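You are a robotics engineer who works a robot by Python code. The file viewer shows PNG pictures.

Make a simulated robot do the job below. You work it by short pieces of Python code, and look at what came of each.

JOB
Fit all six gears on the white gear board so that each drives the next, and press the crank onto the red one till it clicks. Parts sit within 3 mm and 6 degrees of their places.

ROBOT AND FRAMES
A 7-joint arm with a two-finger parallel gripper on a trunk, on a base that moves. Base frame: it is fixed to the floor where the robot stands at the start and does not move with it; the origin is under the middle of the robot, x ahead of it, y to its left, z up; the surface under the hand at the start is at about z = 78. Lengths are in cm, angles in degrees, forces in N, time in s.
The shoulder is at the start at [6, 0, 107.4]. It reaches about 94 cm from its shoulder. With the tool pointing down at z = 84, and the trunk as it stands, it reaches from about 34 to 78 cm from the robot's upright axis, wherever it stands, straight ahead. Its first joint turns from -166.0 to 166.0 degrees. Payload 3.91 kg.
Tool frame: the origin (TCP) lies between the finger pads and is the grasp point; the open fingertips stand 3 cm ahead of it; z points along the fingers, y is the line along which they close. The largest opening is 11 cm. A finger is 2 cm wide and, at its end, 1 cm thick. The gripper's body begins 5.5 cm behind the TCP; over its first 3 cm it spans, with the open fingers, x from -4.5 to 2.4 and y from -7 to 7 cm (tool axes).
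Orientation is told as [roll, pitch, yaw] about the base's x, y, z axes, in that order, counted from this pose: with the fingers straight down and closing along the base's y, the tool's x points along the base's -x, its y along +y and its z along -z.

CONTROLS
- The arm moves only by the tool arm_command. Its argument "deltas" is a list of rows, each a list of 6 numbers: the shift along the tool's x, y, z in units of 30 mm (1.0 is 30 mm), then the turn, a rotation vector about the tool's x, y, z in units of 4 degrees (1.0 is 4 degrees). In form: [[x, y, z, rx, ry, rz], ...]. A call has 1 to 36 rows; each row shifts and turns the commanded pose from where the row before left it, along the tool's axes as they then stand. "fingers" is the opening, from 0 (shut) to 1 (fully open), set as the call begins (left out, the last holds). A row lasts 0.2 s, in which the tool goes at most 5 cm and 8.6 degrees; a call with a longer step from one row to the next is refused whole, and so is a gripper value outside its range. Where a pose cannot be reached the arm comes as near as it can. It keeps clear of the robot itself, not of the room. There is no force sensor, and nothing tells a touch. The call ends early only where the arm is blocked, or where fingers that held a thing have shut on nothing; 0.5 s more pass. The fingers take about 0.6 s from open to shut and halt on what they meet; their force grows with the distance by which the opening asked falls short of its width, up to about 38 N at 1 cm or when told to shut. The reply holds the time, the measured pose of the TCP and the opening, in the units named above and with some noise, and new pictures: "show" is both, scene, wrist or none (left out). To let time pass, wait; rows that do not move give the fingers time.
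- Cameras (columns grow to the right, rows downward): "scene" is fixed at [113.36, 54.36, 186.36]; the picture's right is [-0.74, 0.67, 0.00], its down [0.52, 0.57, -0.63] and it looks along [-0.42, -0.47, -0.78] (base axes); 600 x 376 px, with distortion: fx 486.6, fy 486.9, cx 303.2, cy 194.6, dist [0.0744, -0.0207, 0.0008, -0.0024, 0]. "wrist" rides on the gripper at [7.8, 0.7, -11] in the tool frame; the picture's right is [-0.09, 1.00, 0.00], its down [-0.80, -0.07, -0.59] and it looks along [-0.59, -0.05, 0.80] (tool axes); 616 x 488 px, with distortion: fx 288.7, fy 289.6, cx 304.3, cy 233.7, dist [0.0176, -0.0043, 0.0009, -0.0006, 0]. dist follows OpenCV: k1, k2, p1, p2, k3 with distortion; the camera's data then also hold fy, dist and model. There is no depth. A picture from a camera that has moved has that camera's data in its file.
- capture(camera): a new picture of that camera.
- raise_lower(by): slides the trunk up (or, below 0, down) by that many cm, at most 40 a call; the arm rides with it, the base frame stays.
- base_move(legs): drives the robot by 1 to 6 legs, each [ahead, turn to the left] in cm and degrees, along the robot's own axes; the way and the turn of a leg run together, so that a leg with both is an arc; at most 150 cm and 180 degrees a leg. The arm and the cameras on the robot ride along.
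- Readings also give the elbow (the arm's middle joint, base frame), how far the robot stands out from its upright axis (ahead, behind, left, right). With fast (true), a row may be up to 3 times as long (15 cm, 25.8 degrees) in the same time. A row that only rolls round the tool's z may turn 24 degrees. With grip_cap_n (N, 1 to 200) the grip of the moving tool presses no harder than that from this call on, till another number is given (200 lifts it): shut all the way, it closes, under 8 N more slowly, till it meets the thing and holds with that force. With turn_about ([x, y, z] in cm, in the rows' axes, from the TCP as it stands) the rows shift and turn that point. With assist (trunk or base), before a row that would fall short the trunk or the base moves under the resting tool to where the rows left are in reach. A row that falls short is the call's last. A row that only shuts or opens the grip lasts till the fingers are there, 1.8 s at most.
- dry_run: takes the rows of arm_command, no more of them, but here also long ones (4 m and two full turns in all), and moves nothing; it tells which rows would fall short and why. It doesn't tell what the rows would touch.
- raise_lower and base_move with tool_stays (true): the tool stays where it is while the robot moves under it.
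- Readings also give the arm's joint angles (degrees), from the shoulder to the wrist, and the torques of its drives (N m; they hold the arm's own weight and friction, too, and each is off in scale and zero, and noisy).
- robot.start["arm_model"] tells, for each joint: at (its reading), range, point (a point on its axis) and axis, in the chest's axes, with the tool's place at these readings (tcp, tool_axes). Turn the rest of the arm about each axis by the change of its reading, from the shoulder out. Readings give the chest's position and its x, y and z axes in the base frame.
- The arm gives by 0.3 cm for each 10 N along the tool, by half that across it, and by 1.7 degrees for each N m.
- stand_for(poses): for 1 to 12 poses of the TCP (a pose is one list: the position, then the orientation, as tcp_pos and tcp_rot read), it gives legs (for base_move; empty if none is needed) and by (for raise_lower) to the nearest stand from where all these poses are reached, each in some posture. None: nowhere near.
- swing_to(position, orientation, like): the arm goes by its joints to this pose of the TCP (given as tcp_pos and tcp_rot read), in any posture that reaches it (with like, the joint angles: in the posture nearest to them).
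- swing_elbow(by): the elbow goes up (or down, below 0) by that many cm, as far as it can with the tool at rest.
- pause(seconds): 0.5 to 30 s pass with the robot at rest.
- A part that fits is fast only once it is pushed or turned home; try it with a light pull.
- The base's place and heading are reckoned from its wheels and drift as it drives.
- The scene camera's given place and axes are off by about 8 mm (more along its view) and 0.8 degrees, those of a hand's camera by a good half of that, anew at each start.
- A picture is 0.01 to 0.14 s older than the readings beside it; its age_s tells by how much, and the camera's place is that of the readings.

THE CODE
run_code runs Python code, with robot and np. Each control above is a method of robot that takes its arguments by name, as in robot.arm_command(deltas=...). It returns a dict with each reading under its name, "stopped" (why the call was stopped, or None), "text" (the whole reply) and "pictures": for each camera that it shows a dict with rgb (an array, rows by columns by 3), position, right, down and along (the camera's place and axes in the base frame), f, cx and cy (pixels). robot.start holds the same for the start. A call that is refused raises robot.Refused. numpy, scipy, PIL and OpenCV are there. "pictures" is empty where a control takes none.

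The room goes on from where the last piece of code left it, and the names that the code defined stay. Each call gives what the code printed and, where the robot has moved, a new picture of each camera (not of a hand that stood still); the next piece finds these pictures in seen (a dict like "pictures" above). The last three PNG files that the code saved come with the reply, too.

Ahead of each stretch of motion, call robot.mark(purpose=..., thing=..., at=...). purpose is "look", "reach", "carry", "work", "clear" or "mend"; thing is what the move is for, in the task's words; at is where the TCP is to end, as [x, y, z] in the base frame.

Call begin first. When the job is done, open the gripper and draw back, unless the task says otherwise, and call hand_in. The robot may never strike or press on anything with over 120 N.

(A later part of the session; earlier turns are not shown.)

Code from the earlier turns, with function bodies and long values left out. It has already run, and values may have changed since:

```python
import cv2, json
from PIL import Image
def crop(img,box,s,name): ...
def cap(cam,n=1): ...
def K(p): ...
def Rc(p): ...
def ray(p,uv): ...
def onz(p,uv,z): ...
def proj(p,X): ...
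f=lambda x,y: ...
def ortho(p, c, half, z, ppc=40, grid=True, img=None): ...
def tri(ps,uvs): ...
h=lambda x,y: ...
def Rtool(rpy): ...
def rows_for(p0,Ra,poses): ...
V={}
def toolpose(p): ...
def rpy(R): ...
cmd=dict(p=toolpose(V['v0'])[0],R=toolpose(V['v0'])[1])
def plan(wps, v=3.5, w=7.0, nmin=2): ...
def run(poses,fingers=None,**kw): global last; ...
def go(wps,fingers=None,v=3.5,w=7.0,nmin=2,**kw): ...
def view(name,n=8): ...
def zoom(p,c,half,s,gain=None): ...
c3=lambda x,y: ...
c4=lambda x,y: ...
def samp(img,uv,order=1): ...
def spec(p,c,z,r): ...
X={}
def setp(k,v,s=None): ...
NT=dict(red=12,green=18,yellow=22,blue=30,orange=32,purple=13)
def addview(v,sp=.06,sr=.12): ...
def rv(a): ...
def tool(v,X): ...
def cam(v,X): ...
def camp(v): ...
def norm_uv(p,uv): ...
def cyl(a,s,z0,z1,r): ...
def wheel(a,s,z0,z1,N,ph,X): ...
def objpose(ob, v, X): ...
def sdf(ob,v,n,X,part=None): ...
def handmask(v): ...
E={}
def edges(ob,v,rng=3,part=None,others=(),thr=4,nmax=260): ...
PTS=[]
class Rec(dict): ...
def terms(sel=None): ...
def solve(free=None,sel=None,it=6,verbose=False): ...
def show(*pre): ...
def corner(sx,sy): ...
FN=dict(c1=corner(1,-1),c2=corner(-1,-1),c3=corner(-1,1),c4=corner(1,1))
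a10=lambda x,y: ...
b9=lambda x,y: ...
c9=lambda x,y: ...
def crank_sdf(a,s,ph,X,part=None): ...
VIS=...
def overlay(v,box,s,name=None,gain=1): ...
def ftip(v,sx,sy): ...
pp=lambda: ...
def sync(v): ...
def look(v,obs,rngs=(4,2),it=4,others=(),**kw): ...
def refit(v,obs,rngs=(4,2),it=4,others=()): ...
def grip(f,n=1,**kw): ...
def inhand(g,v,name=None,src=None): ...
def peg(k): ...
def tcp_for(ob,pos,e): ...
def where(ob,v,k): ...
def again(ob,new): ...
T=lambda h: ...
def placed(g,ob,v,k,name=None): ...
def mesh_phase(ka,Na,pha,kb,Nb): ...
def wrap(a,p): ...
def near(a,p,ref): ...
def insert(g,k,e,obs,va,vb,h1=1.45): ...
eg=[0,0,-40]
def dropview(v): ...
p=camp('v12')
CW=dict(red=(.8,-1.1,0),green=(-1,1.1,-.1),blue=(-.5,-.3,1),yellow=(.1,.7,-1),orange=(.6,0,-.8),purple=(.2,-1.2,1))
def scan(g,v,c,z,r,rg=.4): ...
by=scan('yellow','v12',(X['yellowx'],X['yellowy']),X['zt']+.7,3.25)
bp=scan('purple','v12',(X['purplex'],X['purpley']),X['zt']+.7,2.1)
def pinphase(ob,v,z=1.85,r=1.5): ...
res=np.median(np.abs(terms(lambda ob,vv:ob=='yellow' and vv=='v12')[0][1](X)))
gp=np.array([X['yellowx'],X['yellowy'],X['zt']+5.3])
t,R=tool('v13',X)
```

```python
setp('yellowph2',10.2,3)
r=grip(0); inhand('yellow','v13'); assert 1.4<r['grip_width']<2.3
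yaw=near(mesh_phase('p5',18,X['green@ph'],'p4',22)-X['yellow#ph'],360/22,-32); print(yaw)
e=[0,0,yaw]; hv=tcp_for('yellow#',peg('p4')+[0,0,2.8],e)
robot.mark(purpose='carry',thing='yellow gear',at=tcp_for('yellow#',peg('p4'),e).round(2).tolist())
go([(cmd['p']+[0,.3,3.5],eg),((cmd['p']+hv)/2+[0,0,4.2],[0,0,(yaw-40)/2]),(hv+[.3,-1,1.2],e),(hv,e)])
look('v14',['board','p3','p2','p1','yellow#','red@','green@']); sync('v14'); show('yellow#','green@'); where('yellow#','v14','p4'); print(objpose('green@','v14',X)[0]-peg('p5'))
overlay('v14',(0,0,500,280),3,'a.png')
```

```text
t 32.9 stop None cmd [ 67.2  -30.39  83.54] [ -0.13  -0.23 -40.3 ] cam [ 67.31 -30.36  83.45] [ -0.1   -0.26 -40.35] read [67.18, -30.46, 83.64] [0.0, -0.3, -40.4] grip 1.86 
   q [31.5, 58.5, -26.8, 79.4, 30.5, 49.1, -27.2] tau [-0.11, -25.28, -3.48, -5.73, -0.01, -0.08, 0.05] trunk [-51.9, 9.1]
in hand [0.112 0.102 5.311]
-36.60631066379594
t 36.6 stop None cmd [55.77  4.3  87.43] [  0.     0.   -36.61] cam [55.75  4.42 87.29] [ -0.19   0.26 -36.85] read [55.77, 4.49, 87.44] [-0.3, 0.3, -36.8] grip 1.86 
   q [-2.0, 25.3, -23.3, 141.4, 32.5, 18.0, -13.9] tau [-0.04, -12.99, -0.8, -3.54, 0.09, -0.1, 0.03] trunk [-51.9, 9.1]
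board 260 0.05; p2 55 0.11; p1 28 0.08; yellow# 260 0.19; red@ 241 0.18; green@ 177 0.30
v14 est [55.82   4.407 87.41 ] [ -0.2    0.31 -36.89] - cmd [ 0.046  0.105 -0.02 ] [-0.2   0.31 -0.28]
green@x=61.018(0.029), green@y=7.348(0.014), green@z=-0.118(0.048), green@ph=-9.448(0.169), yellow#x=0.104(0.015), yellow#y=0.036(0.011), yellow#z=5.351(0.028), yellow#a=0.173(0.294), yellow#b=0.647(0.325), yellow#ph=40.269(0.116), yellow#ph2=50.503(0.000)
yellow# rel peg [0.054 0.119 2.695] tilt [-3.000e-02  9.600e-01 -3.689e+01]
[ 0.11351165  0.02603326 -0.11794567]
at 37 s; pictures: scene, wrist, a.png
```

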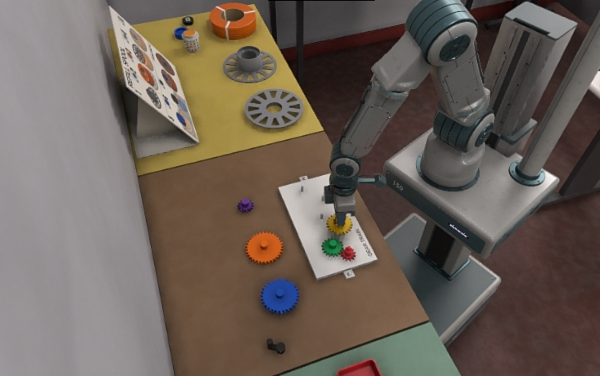

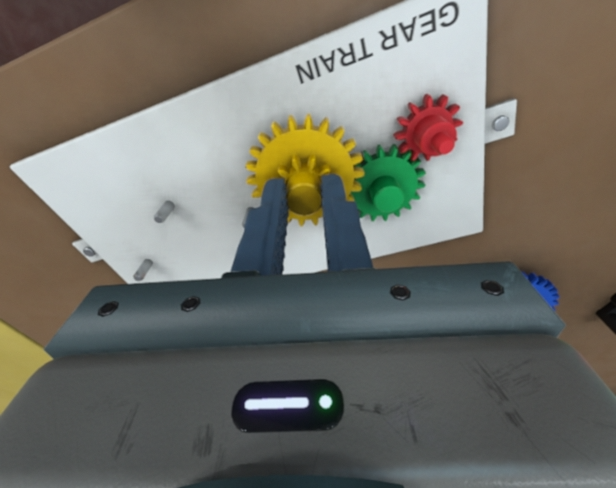

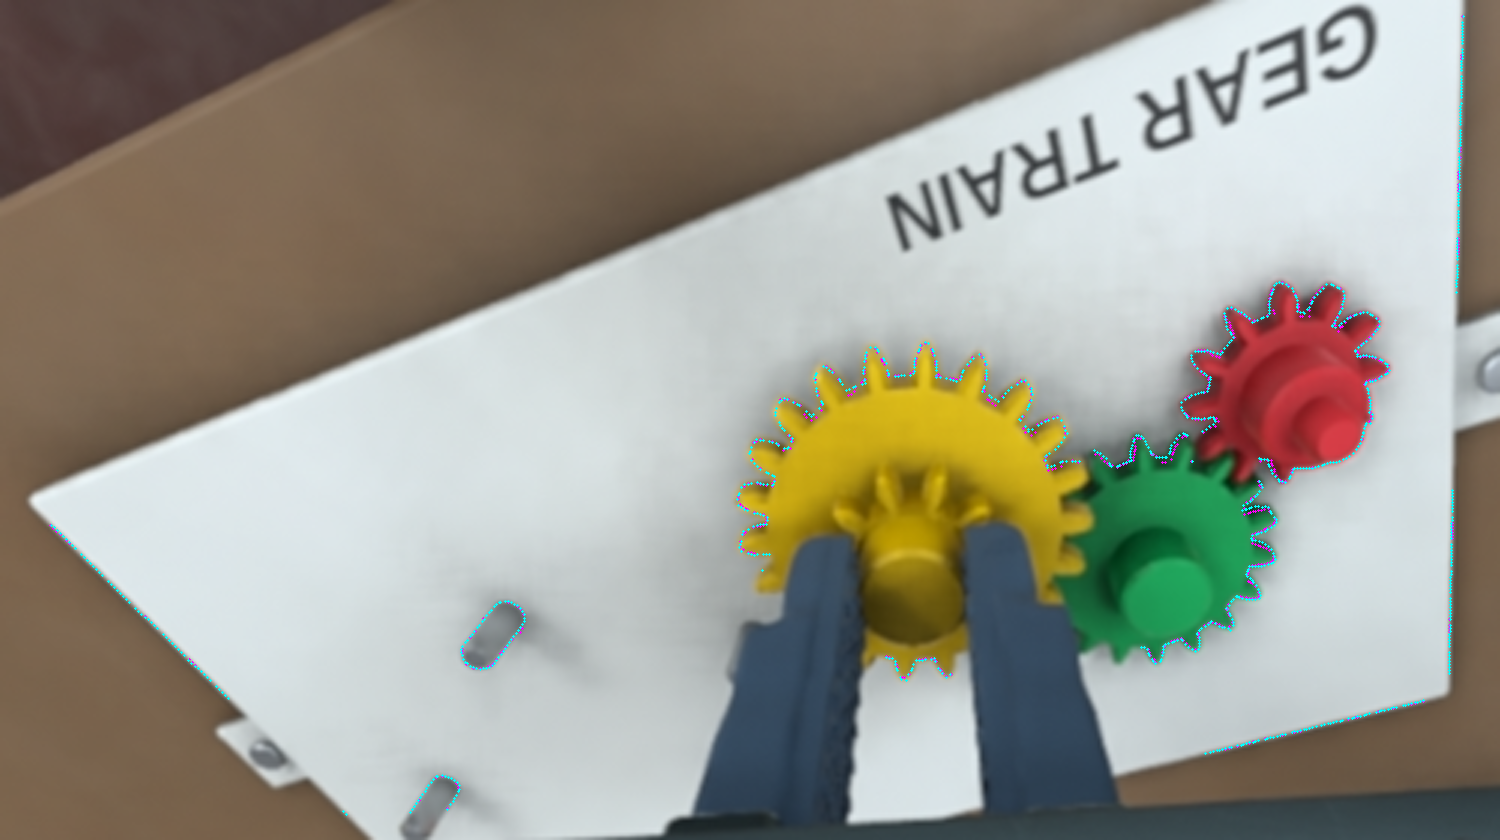

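```python
yaw=near(mesh_phase('p5',18,X['green@ph'],'p4',22)-X['yellow#ph'],360/22,yaw); print(yaw); e=[0,0,yaw]
insert('yellow','p4',e,['board','p2','p1','red@','green@'],'v15','v16')
overlay(list(V)[-1],(150,50,500,280),4,'a.png')
```

```text
-36.48954661886046
t 37.8 stop None cmd [55.73  4.29 86.17] [  0.     0.   -36.49] cam [55.74  4.25 86.07] [  0.25  -0.42 -36.44] read [55.73, 4.27, 86.05] [0.3, -0.4, -36.4] grip 1.86 
   q [2.7, 27.0, -18.6, 141.9, 35.5, 14.6, -17.9] tau [0.07, -14.0, -0.74, -2.78, 0.08, -0.09, 0.03] trunk [-51.9, 9.1]
board 260 0.05; p2 59 0.08; p1 12 0.08; red@ 255 0.17; green@ 183 0.26; yellow1# 260 0.25
v15 est [55.73   4.273 86.156] [  0.28  -0.27 -36.51] - cmd [-0.003 -0.019 -0.01 ] [ 0.28 -0.27 -0.02]
yellow1#x=0.102(0.018), yellow1#y=0.037(0.011), yellow1#z=5.367(0.038), yellow1#a=0.403(0.399), yellow1#b=1.003(0.377), yellow1#ph=40.275(0.121), yellow1#ph2=50.503(0.000)
yellow1# rel peg [ 0.037 -0.021  1.422] tilt [  0.68   0.73 -36.5 ]
t 38.8 stop None cmd [55.73  4.3  84.73] [  0.     0.   -36.49] cam [55.79  4.23 84.69] [ -0.36  -0.37 -36.38] read [55.73, 4.35, 84.75] [-0.3, -0.4, -36.4] grip 1.86 
   q [4.9, 29.3, -15.9, 141.7, 37.0, 12.2, -19.1] tau [0.25, -15.19, -0.77, -2.86, -0.02, 0.04, 0.04] trunk [-51.9, 9.1]
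board 221 0.07; p2 63 0.10; red@ 256 0.20; green@ 193 0.24; yellow2# 259 0.36
v16 est [55.71   4.297 84.836] [ -0.2   -0.32 -36.49] - cmd [-0.019 -0.003  0.102] [-0.2  -0.32  0.  ]
yellow2#x=0.081(0.019), yellow2#y=0.037(0.012), yellow2#z=5.395(0.039), yellow2#a=0.497(0.427), yellow2#b=0.655(0.375), yellow2#ph=40.292(0.141), yellow2#ph2=50.503(0.000)
yellow2# rel peg [ 0.013 -0.06   0.077] tilt [  0.29   0.34 -36.49]
at 39 s; pictures: scene, wrist, a.png
```

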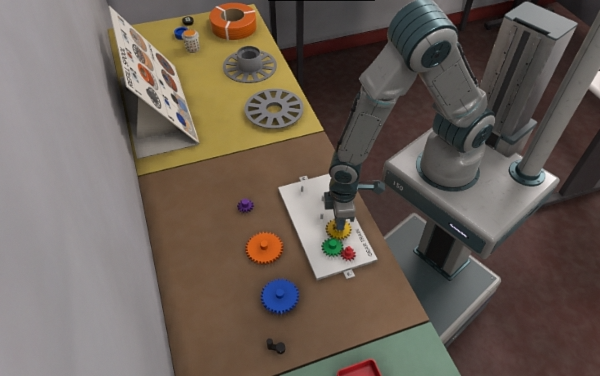

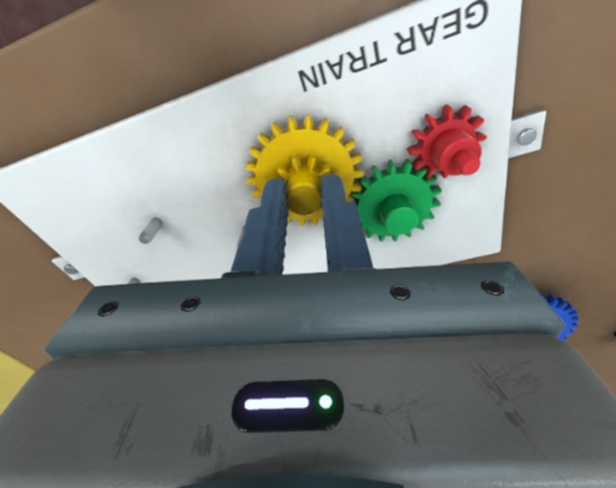

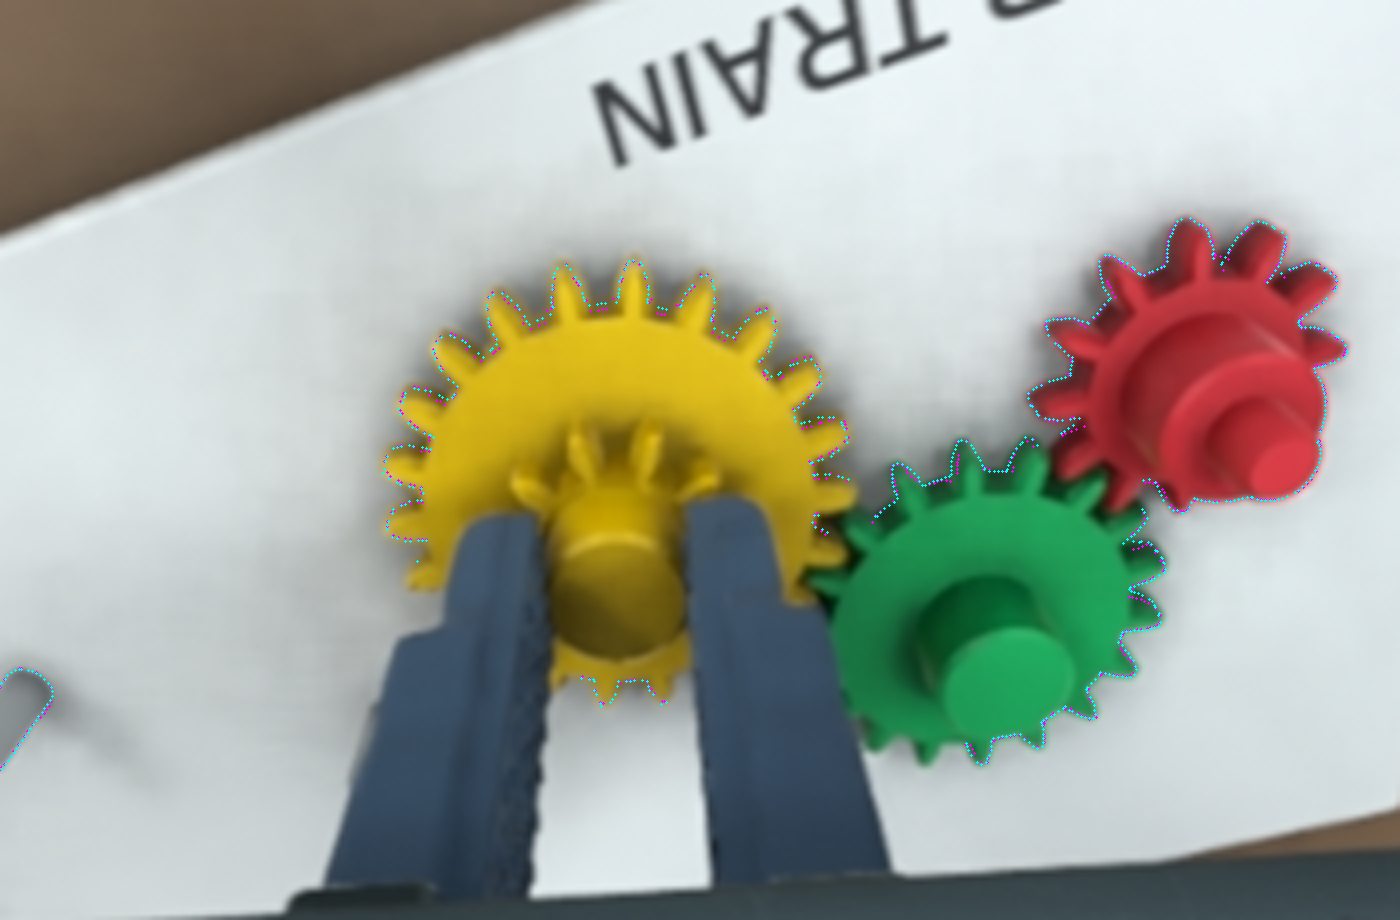

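```python
placed('yellow','yellow2#','v16','p4')
robot.mark(purpose='clear',thing='yellow gear',at=(cmd['p']+[0,0,3]).round(2).tolist())
grip(0.33)
gp=np.array([X['orangex'],X['orangey'],X['zt']+4.33]); eg=[0,0,-30]
robot.mark(purpose='reach',thing='orange gear',at=gp.round(2).tolist())
go([(cmd['p']+[0,0,2.8],e),((cmd['p']+gp)/2+[0,0,4.8],[0,0,-33]),(gp+[0,0,2.8],eg),(gp,eg)],v=3)
look('v17',['orange','purple','blue'],rngs=(4,3,2)); sync('v17'); t,R=tool('v17',X); print(R.T@(objpose('orange','v17',X)[0]-t))
overlay('v17',(0,0,616,280),3,'a.png')
```

```text
t 39.3 stop None cmd [55.71  4.3  84.84] [ -0.2   -0.32 -36.49] cam [55.79  4.22 84.68] [ -0.34  -0.38 -36.39] read [55.73, 4.35, 84.74] [-0.3, -0.4, -36.4] grip 3.65 
   q [4.9, 29.3, -15.9, 141.7, 37.0, 12.2, -19.1] tau [-0.69, -14.23, -0.99, -2.77, -0.03, 0.01, 0.1] trunk [-51.9, 9.1]
t 42.2 stop None cmd [73.85 -5.14 82.62] [  0.   0. -30.] cam [74.   -5.18 82.42] [  0.19   0.18 -29.62] read [73.9, -5.27, 82.5] [0.1, 0.2, -29.8] grip 3.65 
   q [6.1, 48.9, -22.2, 102.0, 29.8, 35.3, -16.7] tau [-0.14, -22.21, -2.5, -5.18, 0.04, -0.08, 0.08] trunk [-51.9, 9.1]
orange 259 0.41; purple 253 0.25; blue 220 0.34
v17 est [73.912 -5.055 82.464] [  0.2    0.22 -29.68] - cmd [ 0.057  0.088 -0.159] [0.2  0.22 0.32]
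[ 0.01124017 -0.09928909  4.13989972]
at 42 s; pictures: scene, wrist, a.png
```

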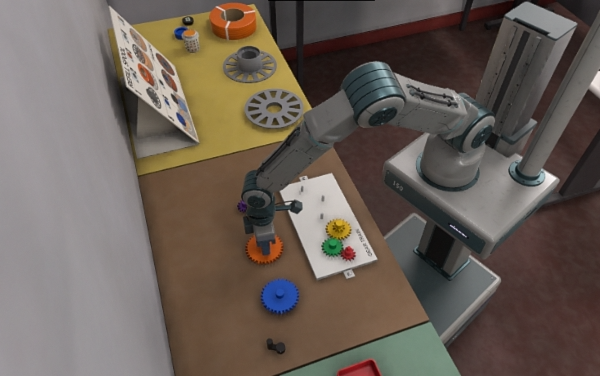

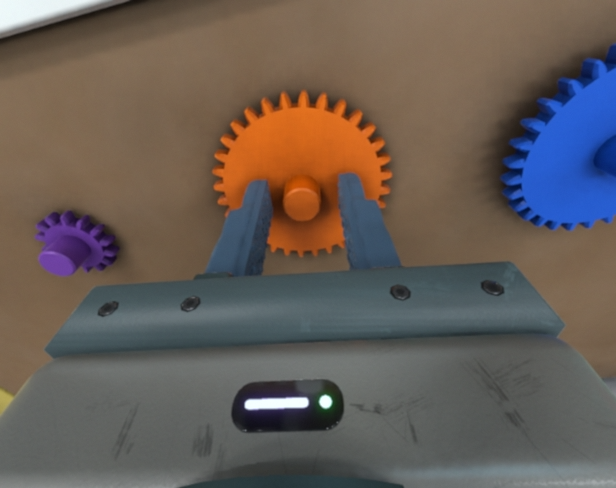

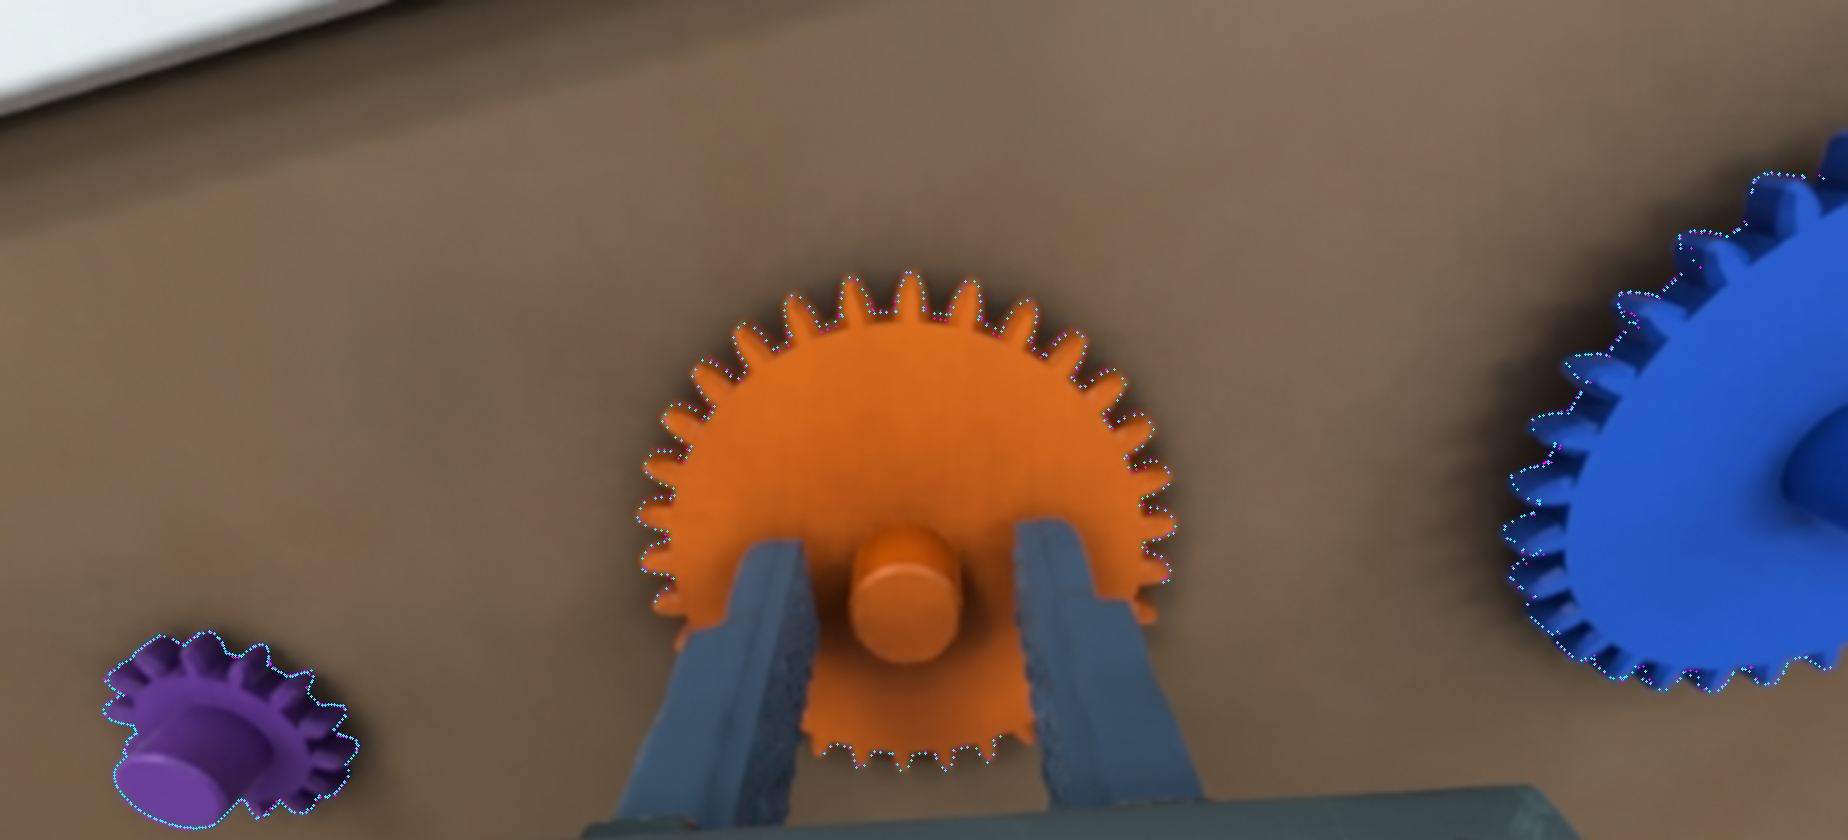

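```python
r=grip(0); inhand('orange','v17'); assert 1.4<r['grip_width']<2.3
setp('orange#z',X['orange#z']+.05,.06)
def orange_yaw(ref):
    phB=mesh_phase('p4',10,X['yellow@ph2'],'p3',30)
    return near(mesh_phase('p3',10,phB,'p2',32)-X['orange#ph'],360/32/3,ref)
yaw=orange_yaw(-35); print(yaw)
e=[0,0,yaw]; hv=tcp_for('orange#',peg('p2')+[0,0,2.8],e)
robot.mark(purpose='carry',thing='orange gear',at=tcp_for('orange#',peg('p2'),e).round(2).tolist())
go([(cmd['p']+[-.3,0,3.5],eg),((cmd['p']+hv)/2+[0,0,3.8],[0,0,(yaw-30)/2]),(hv+[1,0,1.0],e),(hv,e)],v=3)
look('v18',['board','p3','p1','orange#','red@','green@','yellow@']); sync('v18'); show('orange#','yellow@','zt','hb'); where('orange#','v18','p2'); print(objpose('yellow@','v18',X)[0]-peg('p4'),pinphase('yellow@','v18'))
overlay('v18',(100,0,616,280),3,'a.png')
```

```text
t 42.7 stop None cmd [73.91 -5.06 82.46] [  0.2    0.22 -29.68] cam [74.01 -5.17 82.39] [  0.22   0.18 -29.62] read [73.91, -5.26, 82.48] [0.2, 0.2, -29.8] grip 1.89 
   q [6.1, 48.8, -22.2, 102.0, 29.8, 35.3, -16.8] tau [-0.06, -22.38, -2.62, -4.92, -0.02, -0.05, 0.06] trunk [-51.9, 9.1]
in hand [ 0.011 -0.099  4.14 ]
-35.09425714678024
t 45.6 stop None cmd [51.63 -5.97 86.39] [  0.     0.   -35.09] cam [51.73 -6.04 86.34] [ -0.27  -0.07 -34.78] read [51.7, -6.11, 86.36] [-0.3, -0.1, -34.9] grip 1.89 
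   q [20.7, 27.9, -20.4, 139.0, 32.8, 17.1, -35.9] tau [-0.37, -14.06, -1.04, -3.26, 0.06, -0.12, 0.06] trunk [-51.9, 9.1]
board 260 0.06; p3 42 0.16; orange# 260 0.28; red@ 12 0.70; green@ 199 0.28; yellow@ 254 0.24
v18 est [51.728 -6.091 86.323] [ -0.26  -0.14 -34.97] - cmd [ 0.102 -0.123 -0.066] [-0.26 -0.14  0.12]
zt=78.324(0.024), hb=1.062(0.017), yellow@x=55.704(0.019), yellow@y=4.360(0.014), yellow@z=-0.041(0.030), yellow@ph=3.912(0.095), yellow@ph2=14.017(0.000), orange#x=0.021(0.012), orange#y=0.038(0.009), orange#z=4.183(0.025), orange#a=-0.134(0.183), orange#b=0.078(0.236), orange#ph=27.519(0.079)
orange# rel peg [ 0.117 -0.104  2.754] tilt [ -0.39  -0.07 -34.97]
[ 0.04146621 -0.05219854 -0.04120914] (np.float64(12.740116801131789), np.float64(28.626813268797058))
at 46 s; pictures: scene, wrist, a.png
```

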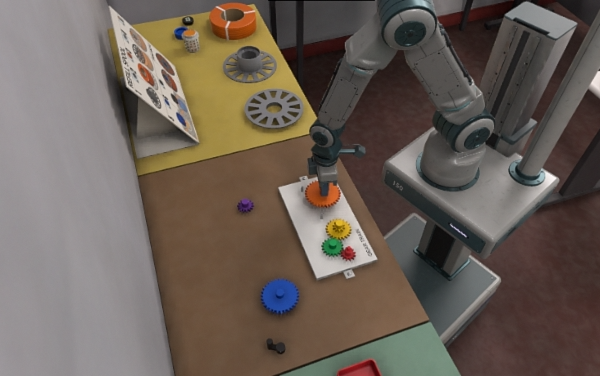

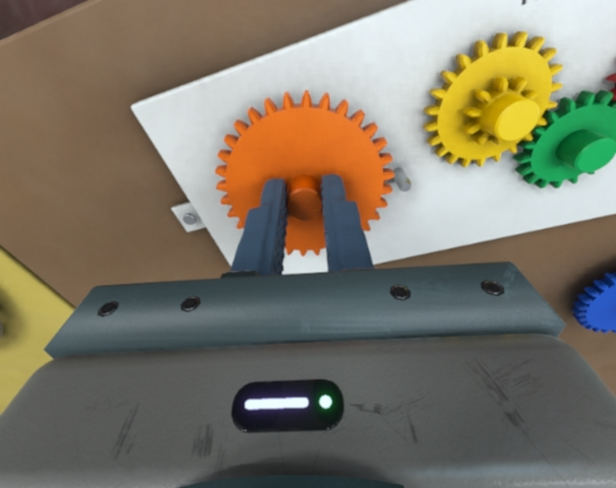

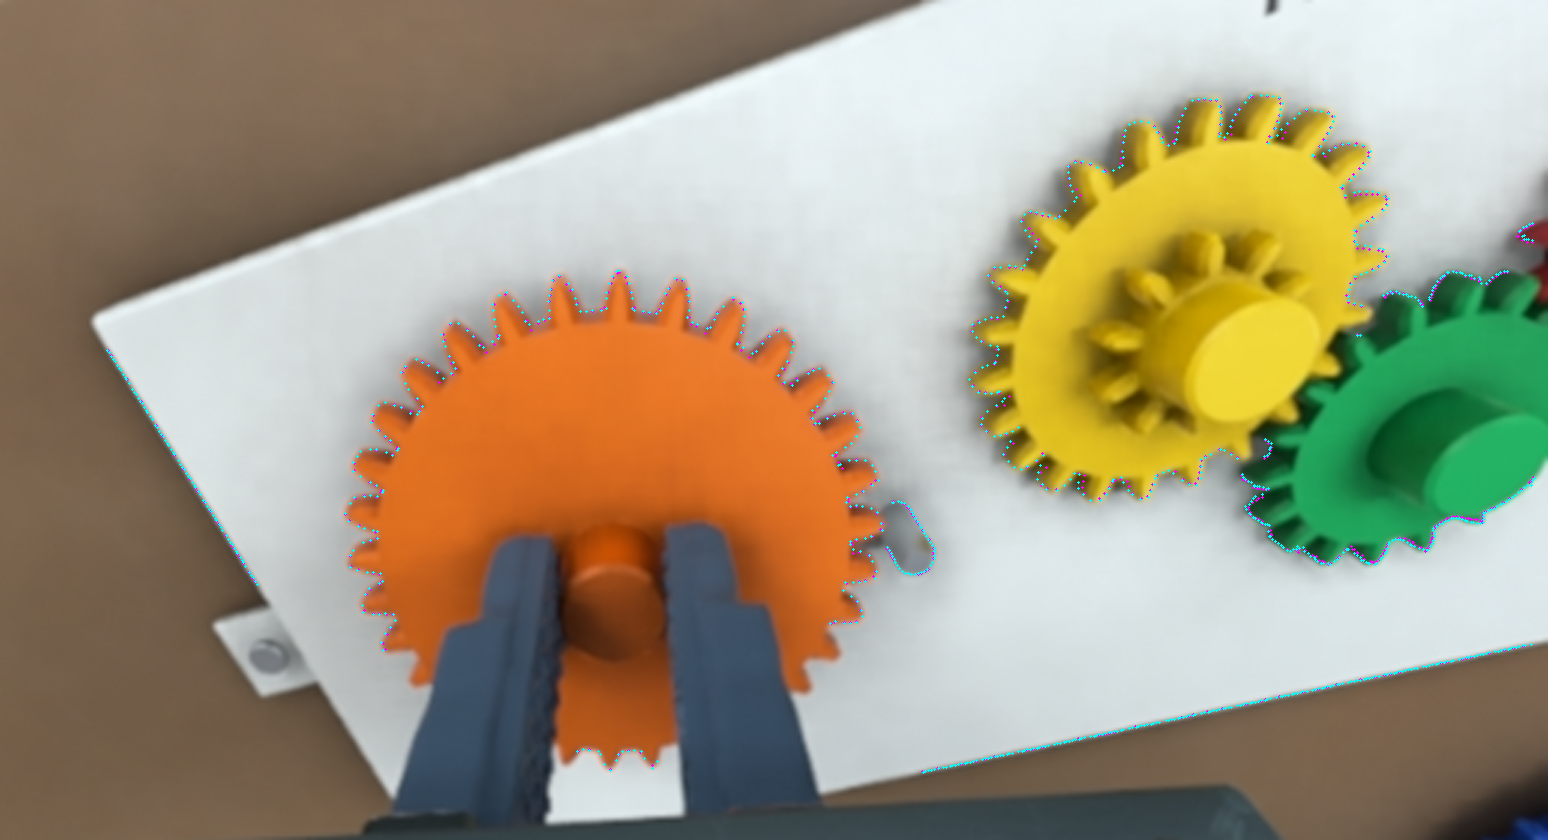

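```python
setp('yellow@ph2',13.6,3)
yaw=orange_yaw(yaw); print(yaw); e=[0,0,yaw]
insert('orange','p2',e,['board','p3','green@','yellow@'],'v19','v20')
overlay(list(V)[-1],(100,0,616,280),3,'a.png')
Image.fromarray(zoom(V[list(V)[-1]],(580,330),40,10,2.5)[0]).save('b.png')
```

```text
-35.18629772613875
t 46.6 stop None cmd [51.61 -6.01 85.02] [  0.     0.   -35.19] cam [51.69 -5.88 85.06] [  0.2   -0.24 -35.36] read [51.55, -5.89, 85.22] [0.1, -0.2, -35.4] grip 1.89 
   q [24.2, 29.7, -16.8, 139.2, 35.2, 14.6, -38.1] tau [-0.05, -15.02, -0.37, -3.14, 0.04, 0.27, 0.0] trunk [-51.9, 9.1]
board 216 0.06; p3 52 0.14; green@ 187 0.28; yellow@ 244 0.23; orange1# 260 0.31
v19 est [51.589 -5.947 85.105] [  0.1   -0.32 -35.49] - cmd [-0.02   0.062  0.086] [ 0.1  -0.32 -0.31]
orange1#x=0.013(0.013), orange1#y=0.038(0.009), orange1#z=4.178(0.027), orange1#a=-0.104(0.208), orange1#b=0.251(0.249), orange1#ph=27.503(0.081)
orange1# rel peg [0.007 0.042 1.538] tilt [-1.000e-02 -6.000e-02 -3.549e+01]
t 47.6 stop None cmd [51.61 -6.   83.57] [  0.     0.   -35.19] cam [51.55 -5.96 83.62] [  0.2    0.22 -34.78] read [51.56, -6.03, 83.63] [0.2, 0.1, -34.9] grip 1.89 
   q [27.0, 32.0, -13.7, 138.7, 36.5, 12.5, -39.9] tau [-0.91, -13.29, -1.12, -1.35, -0.12, 0.17, 0.18] trunk [-51.9, 9.1]
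board 156 0.06; p3 68 0.17; green@ 140 0.43; yellow@ 250 0.23; orange2# 260 0.33
v20 est [51.601 -5.976 83.71 ] [  0.17   0.13 -34.93] - cmd [-0.005  0.02   0.143] [0.17 0.13 0.26]
orange2#x=0.012(0.012), orange2#y=0.043(0.009), orange2#z=4.180(0.027), orange2#a=-0.152(0.217), orange2#b=0.283(0.242), orange2#ph=27.509(0.085)
orange2# rel peg [-0.011  0.028  0.129] tilt [ 2.000e-02  4.100e-01 -3.493e+01]
at 48 s; pictures: scene, wrist, a.png, b.png
```

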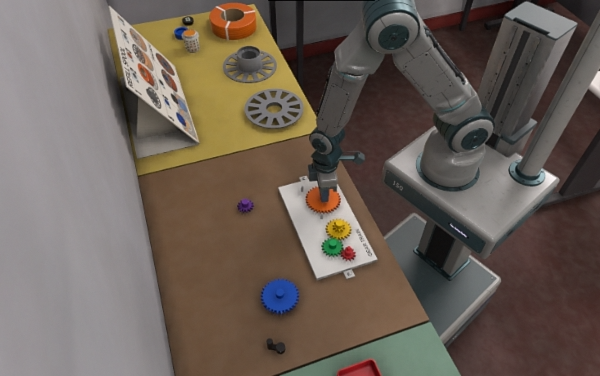

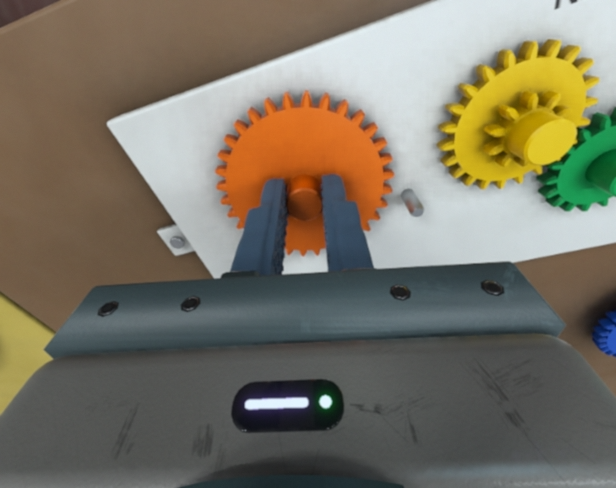

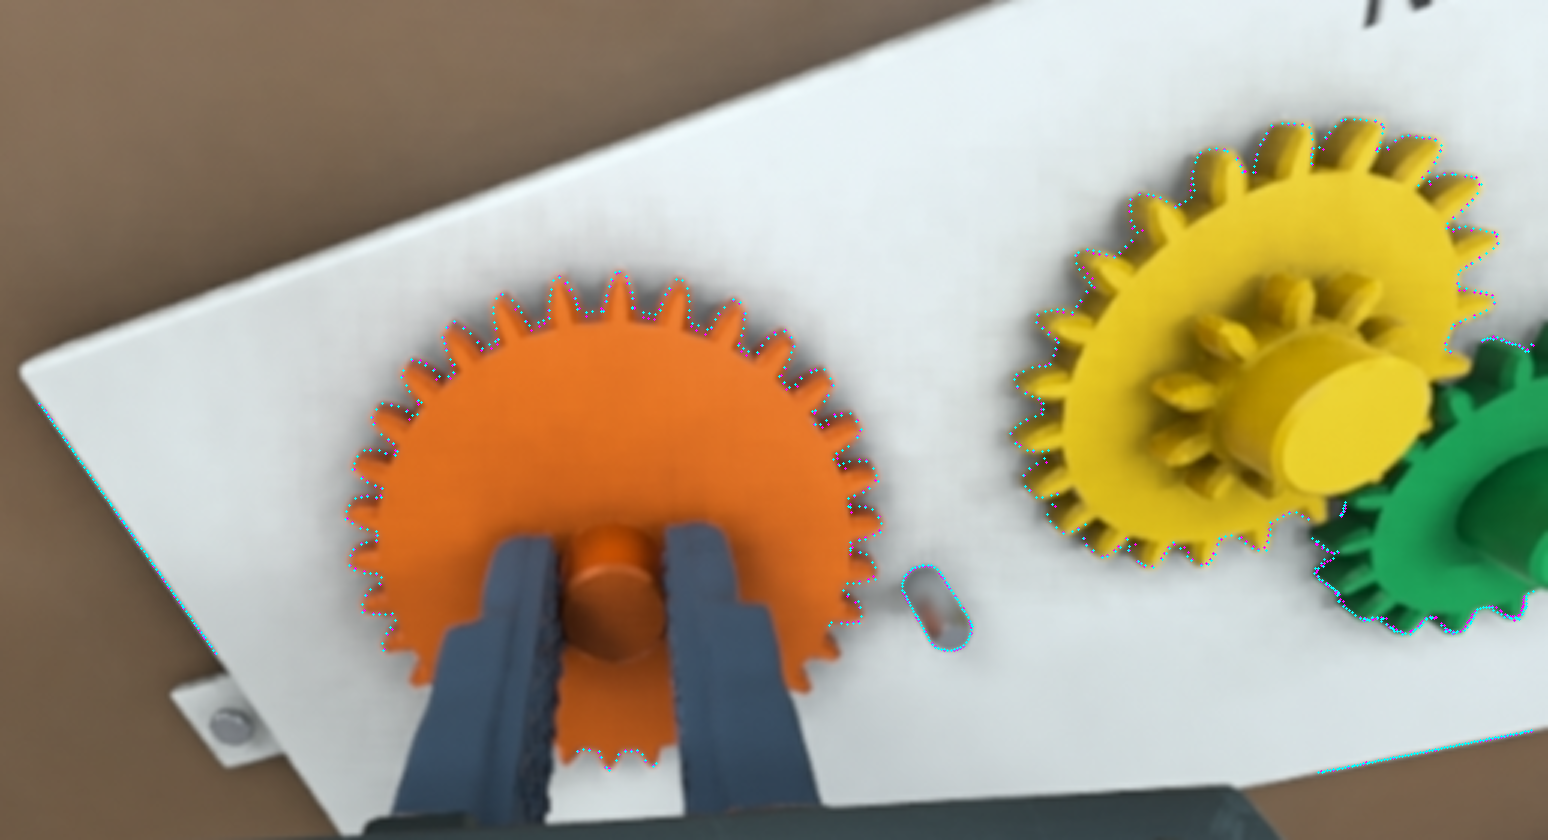

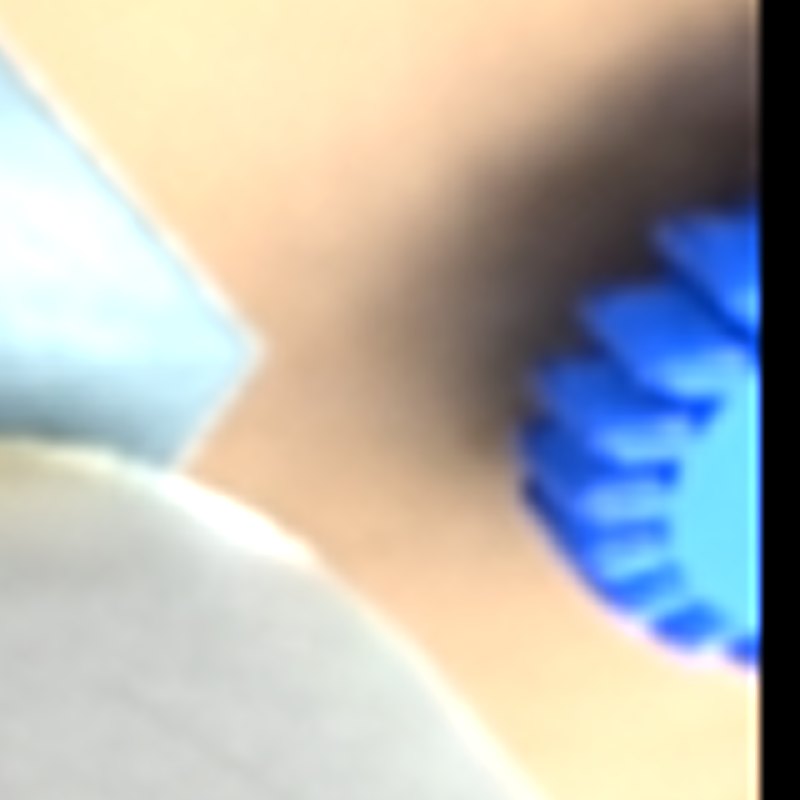

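```python
placed('orange','orange2#','v20','p2')
robot.mark(purpose='clear',thing='orange gear',at=(cmd['p']+[0,0,3]).round(2).tolist())
grip(0.33)
gp=np.array([X['bluex'],X['bluey'],X['zt']+5.45]); eg=[0,0,-20]
robot.mark(purpose='reach',thing='blue gear',at=gp.round(2).tolist())
go([(cmd['p']+[0,0,3.0],e),((cmd['p']+gp)/2+[0,0,5],[0,0,-28]),(gp+[0,0,2.6],eg),(gp,eg)])
look('v21',['blue'],rngs=(4,3,2)); sync('v21'); t,R=tool('v21',X); print(R.T@(objpose('blue','v21',X)[0]-t)); show('up','th','hk')
overlay('v21',(100,0,616,280),3,'a.png')
```

```text
t 48.2 stop None cmd [51.6  -5.98 83.71] [  0.17   0.13 -34.93] cam [51.48 -5.96 83.53] [  0.14   0.12 -34.85] read [51.46, -5.96, 83.5] [0.2, 0.1, -34.9] grip 3.68 
   q [27.4, 32.1, -13.3, 138.9, 36.6, 12.1, -40.1] tau [-0.45, -15.49, -1.0, -2.92, -0.08, 0.07, 0.11] trunk [-51.9, 9.1]
t 51.7 stop None cmd [80.13  8.82 83.78] [  0.   0. -20.] cam [80.15  8.9  83.48] [ -0.03   0.25 -20.14] read [80.11, 8.89, 83.52] [0.0, 0.2, -20.2] grip 3.68 
   q [-9.4, 50.0, -21.9, 96.5, 27.0, 39.0, -6.7] tau [-0.03, -22.97, -2.54, -5.27, 0.09, -0.07, 0.03] trunk [-51.9, 9.1]
blue 260 0.27
v21 est [80.083  8.925 83.38 ] [ -0.     0.2  -20.23] - cmd [-0.047  0.108 -0.405] [-0.    0.2  -0.23]
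[-0.10540732 -0.08322422  5.03549533]
th=0.901(0.005), hk=2.495(0.010), up=1.105(0.015), hk2=3.245(0.043)
at 52 s; pictures: scene, wrist, a.png
```

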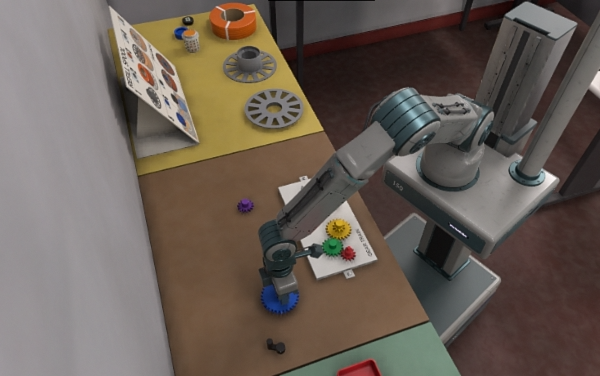

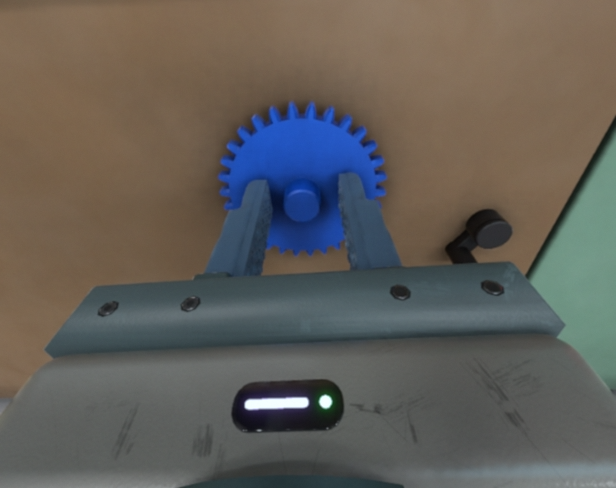

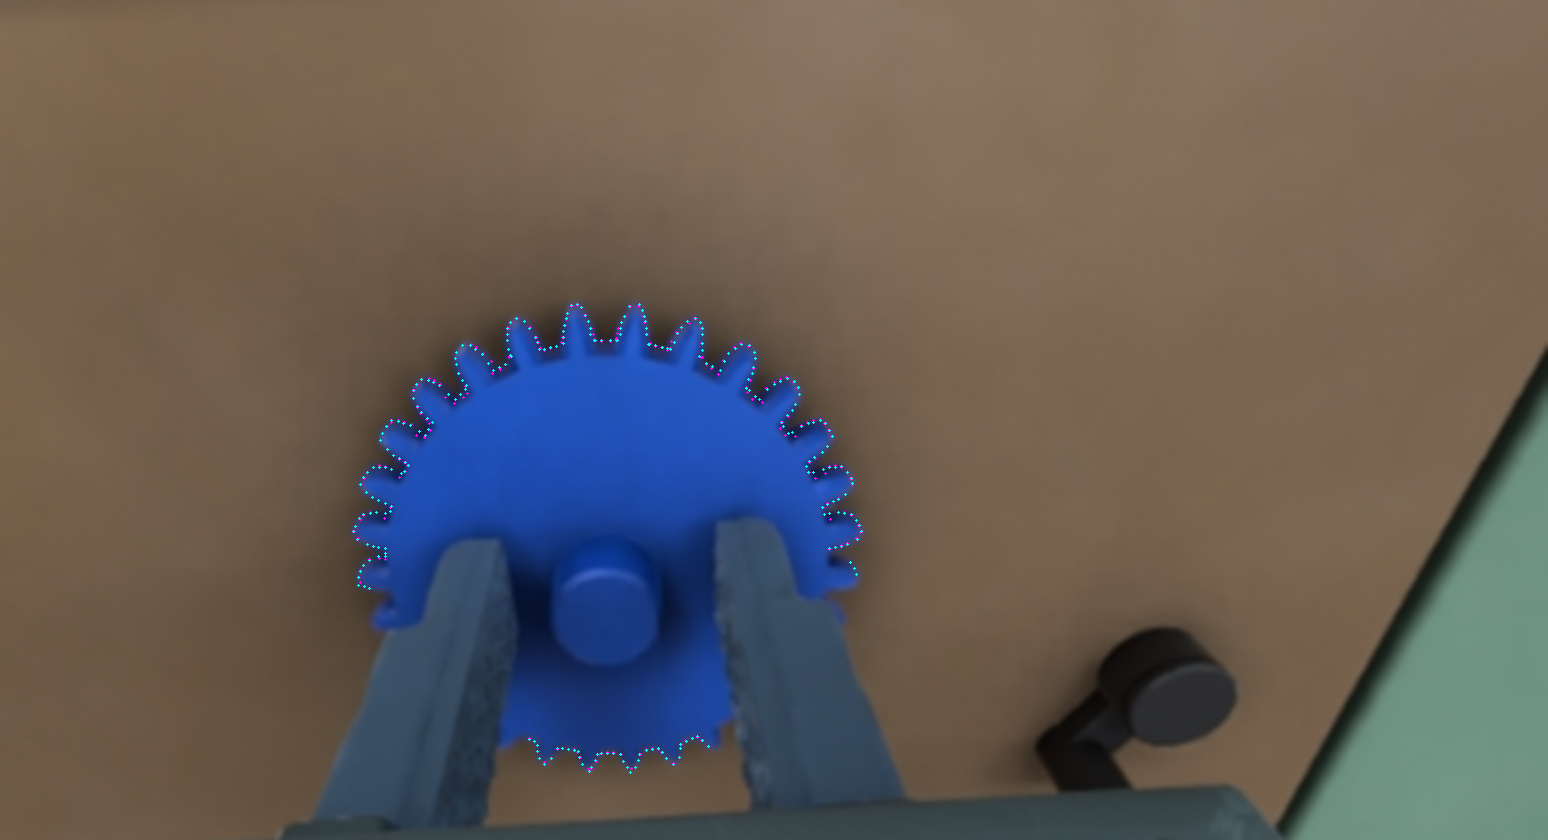

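```python
r=run([(cmd['p']+[0,0,.2],cmd['R'].copy())]*3,fingers=0); inhand('blue','v21'); assert 1.4<r['grip_width']<2.3
setp('blue#z',X['blue#z']+.22,.12)
yaw=near(mesh_phase('p4',10,X['yellow@ph2'],'p3',30)-X['blue#ph'],12,-25); print(yaw)
e=[0,0,yaw]; hv=tcp_for('blue#',peg('p3')+[0,0,2.9],e)
robot.mark(purpose='carry',thing='blue gear',at=tcp_for('blue#',peg('p3'),e).round(2).tolist())
go([(cmd['p']+[-.3,0,3.3],eg),((cmd['p']+hv)/2+[0,0,3.8],[0,0,(yaw-20)/2]),(hv+[1,0.2,1.0],e),(hv,e)],v=3)
look('v22',['board','p1','blue#','red@','green@','yellow@','orange@']); sync('v22'); show('blue#','orange@','zt','hb'); where('blue#','v22','p3'); print(objpose('orange@','v22',X)[0]-peg('p2'),pinphase('yellow@','v22'))
overlay('v22',(60,0,616,280),3,'a.png')
```

```text
t 52.3 stop None cmd [80.08  8.93 83.58] [ -0.     0.2  -20.23] cam [80.06  8.91 83.59] [ -0.03   0.37 -20.11] read [79.99, 8.8, 83.7] [0.1, 0.2, -20.2] grip 1.86 
   q [-9.5, 49.8, -22.0, 96.6, 26.9, 39.2, -6.7] tau [-0.45, -22.52, -2.91, -5.7, -0.02, 0.04, 0.1] trunk [-51.9, 9.1]
in hand [-0.105 -0.083  5.035]
-28.581248761480524
t 55.6 stop None cmd [56.15 -1.55 87.55] [  0.     0.   -28.58] cam [56.2  -1.72 87.72] [ -0.05   0.35 -28.18] read [56.08, -1.76, 87.96] [-0.1, 0.3, -28.2] grip 1.86 
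   q [8.2, 26.8, -23.2, 136.2, 28.8, 21.6, -28.4] tau [0.47, -13.93, -0.99, -3.93, 0.12, -0.12, 0.0] trunk [-51.9, 9.1]
board 260 0.10; p1 53 0.16; blue# 205 0.53; red@ 259 0.21; green@ 250 0.33; yellow@ 260 0.23; orange@ 260 0.27
v22 est [56.255 -1.794 87.764] [  0.25   0.45 -28.15] - cmd [ 0.104 -0.242  0.212] [0.25 0.45 0.43]
zt=78.353(0.023), hb=1.050(0.015), orange@x=51.592(0.012), orange@y=-5.960(0.014), orange@z=0.017(0.026), orange@ph=-7.348(0.071), blue#x=-0.253(0.024), blue#y=0.025(0.012), blue#z=5.384(0.040), blue#a=-0.427(0.283), blue#b=-0.647(0.340), blue#ph=25.212(0.094)
blue# rel peg [ 0.218 -0.264  2.975] tilt [ -0.18  -0.19 -28.15]
[-0.04935224 -0.02492633  0.01703291] (np.float64(12.143377632103672), np.float64(23.2664435027858))
at 56 s; pictures: scene, wrist, a.png
```

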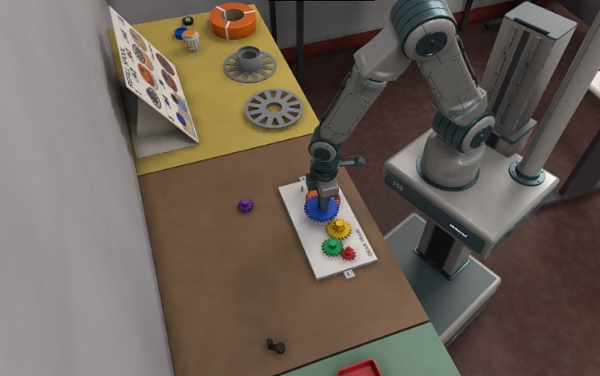

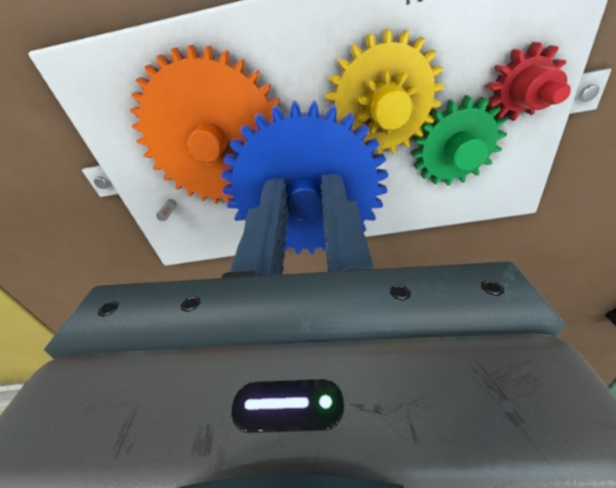

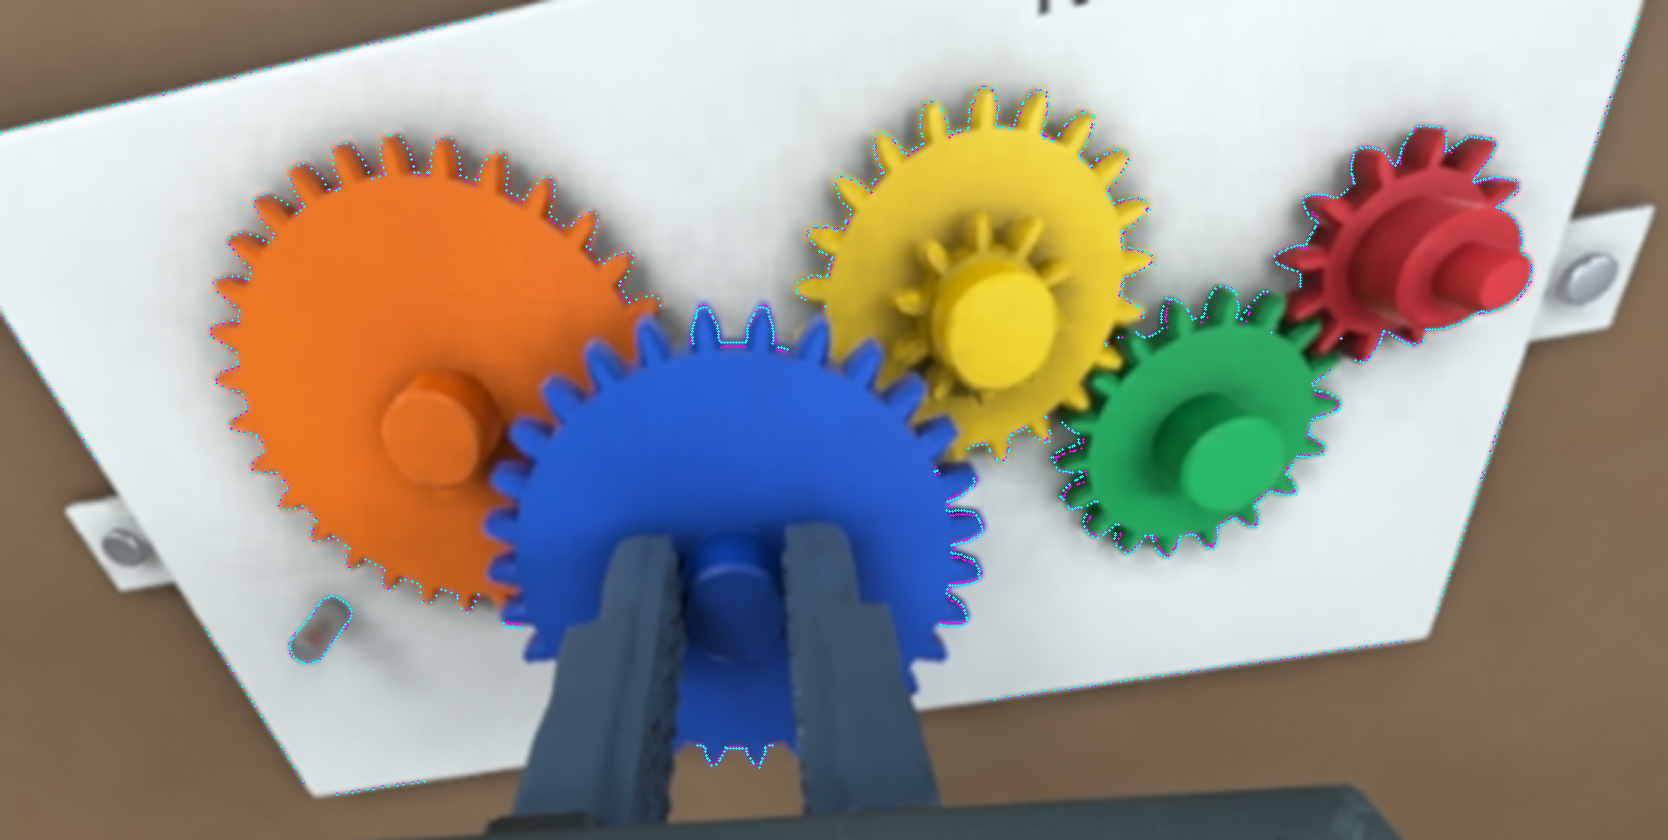

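```python
import inspect
_edges=edges
def edges(ob,v,rng=3,part=None,others=(),thr=4,nmax=260):
    if ob.startswith('blue') and ob[-1] in '#@':
        f0=V[v]['f32']; f1=np.zeros_like(f0); f1[...,0]=f0[...,0]*1.5; f1[...,2]=f0[...,2]*.6; V[v]['f32']=f1
        try: return _edges(ob,v,rng,part,[o for o in others if o[-1]=='#'],thr,400)
        finally: V[v]['f32']=f0
    if ob[-1]=='#' and ob.startswith('crank'): others=()
    return _edges(ob,v,rng,part,others,thr,nmax)
refit('v22',VIS['v22'],rngs=(2,2)); sync('v22'); show('blue#'); where('blue#','v22','p3')
overlay('v22',(200,80,420,270),6,'a.png')
p=camp('v22'); c=objpose('yellow@','v22',X)[0]
im=ortho(p,c,2.5,c[2]+1.95,140).copy()
for k in range(10):
    a=np.radians(X['yellow@ph2']+36*k); cv2.line(im,(int(350-140*1.2*np.sin(a)),int(350-140*1.2*np.cos(a))),(int(350-140*1.8*np.sin(a)),int(350-140*1.8*np.cos(a))),(255,0,0),1)
Image.fromarray(im).save('b.png')
print(np.linalg.norm(np.diff(pp(),axis=0),axis=1))
```

```text
board 260 0.10; p1 53 0.16; blue# 400 0.30; red@ 259 0.21; green@ 251 0.36; yellow@ 260 0.22; orange@ 260 0.31
v22 est [56.254 -1.787 87.767] [  0.25   0.43 -28.15] - cmd [-0.001  0.007  0.003] [ 0.   -0.02  0.  ]
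blue#x=-0.081(0.013), blue#y=0.042(0.009), blue#z=5.203(0.027), blue#a=-0.257(0.170), blue#b=0.122(0.205), blue#ph=25.061(0.074)
blue# rel peg [ 0.078 -0.168  3.162] tilt [-1.000e-02  5.500e-01 -2.815e+01]
[6.93424488 6.33340535 6.05079274 5.9975745  4.52926644]
at 56 s; pictures: a.png, b.png
```

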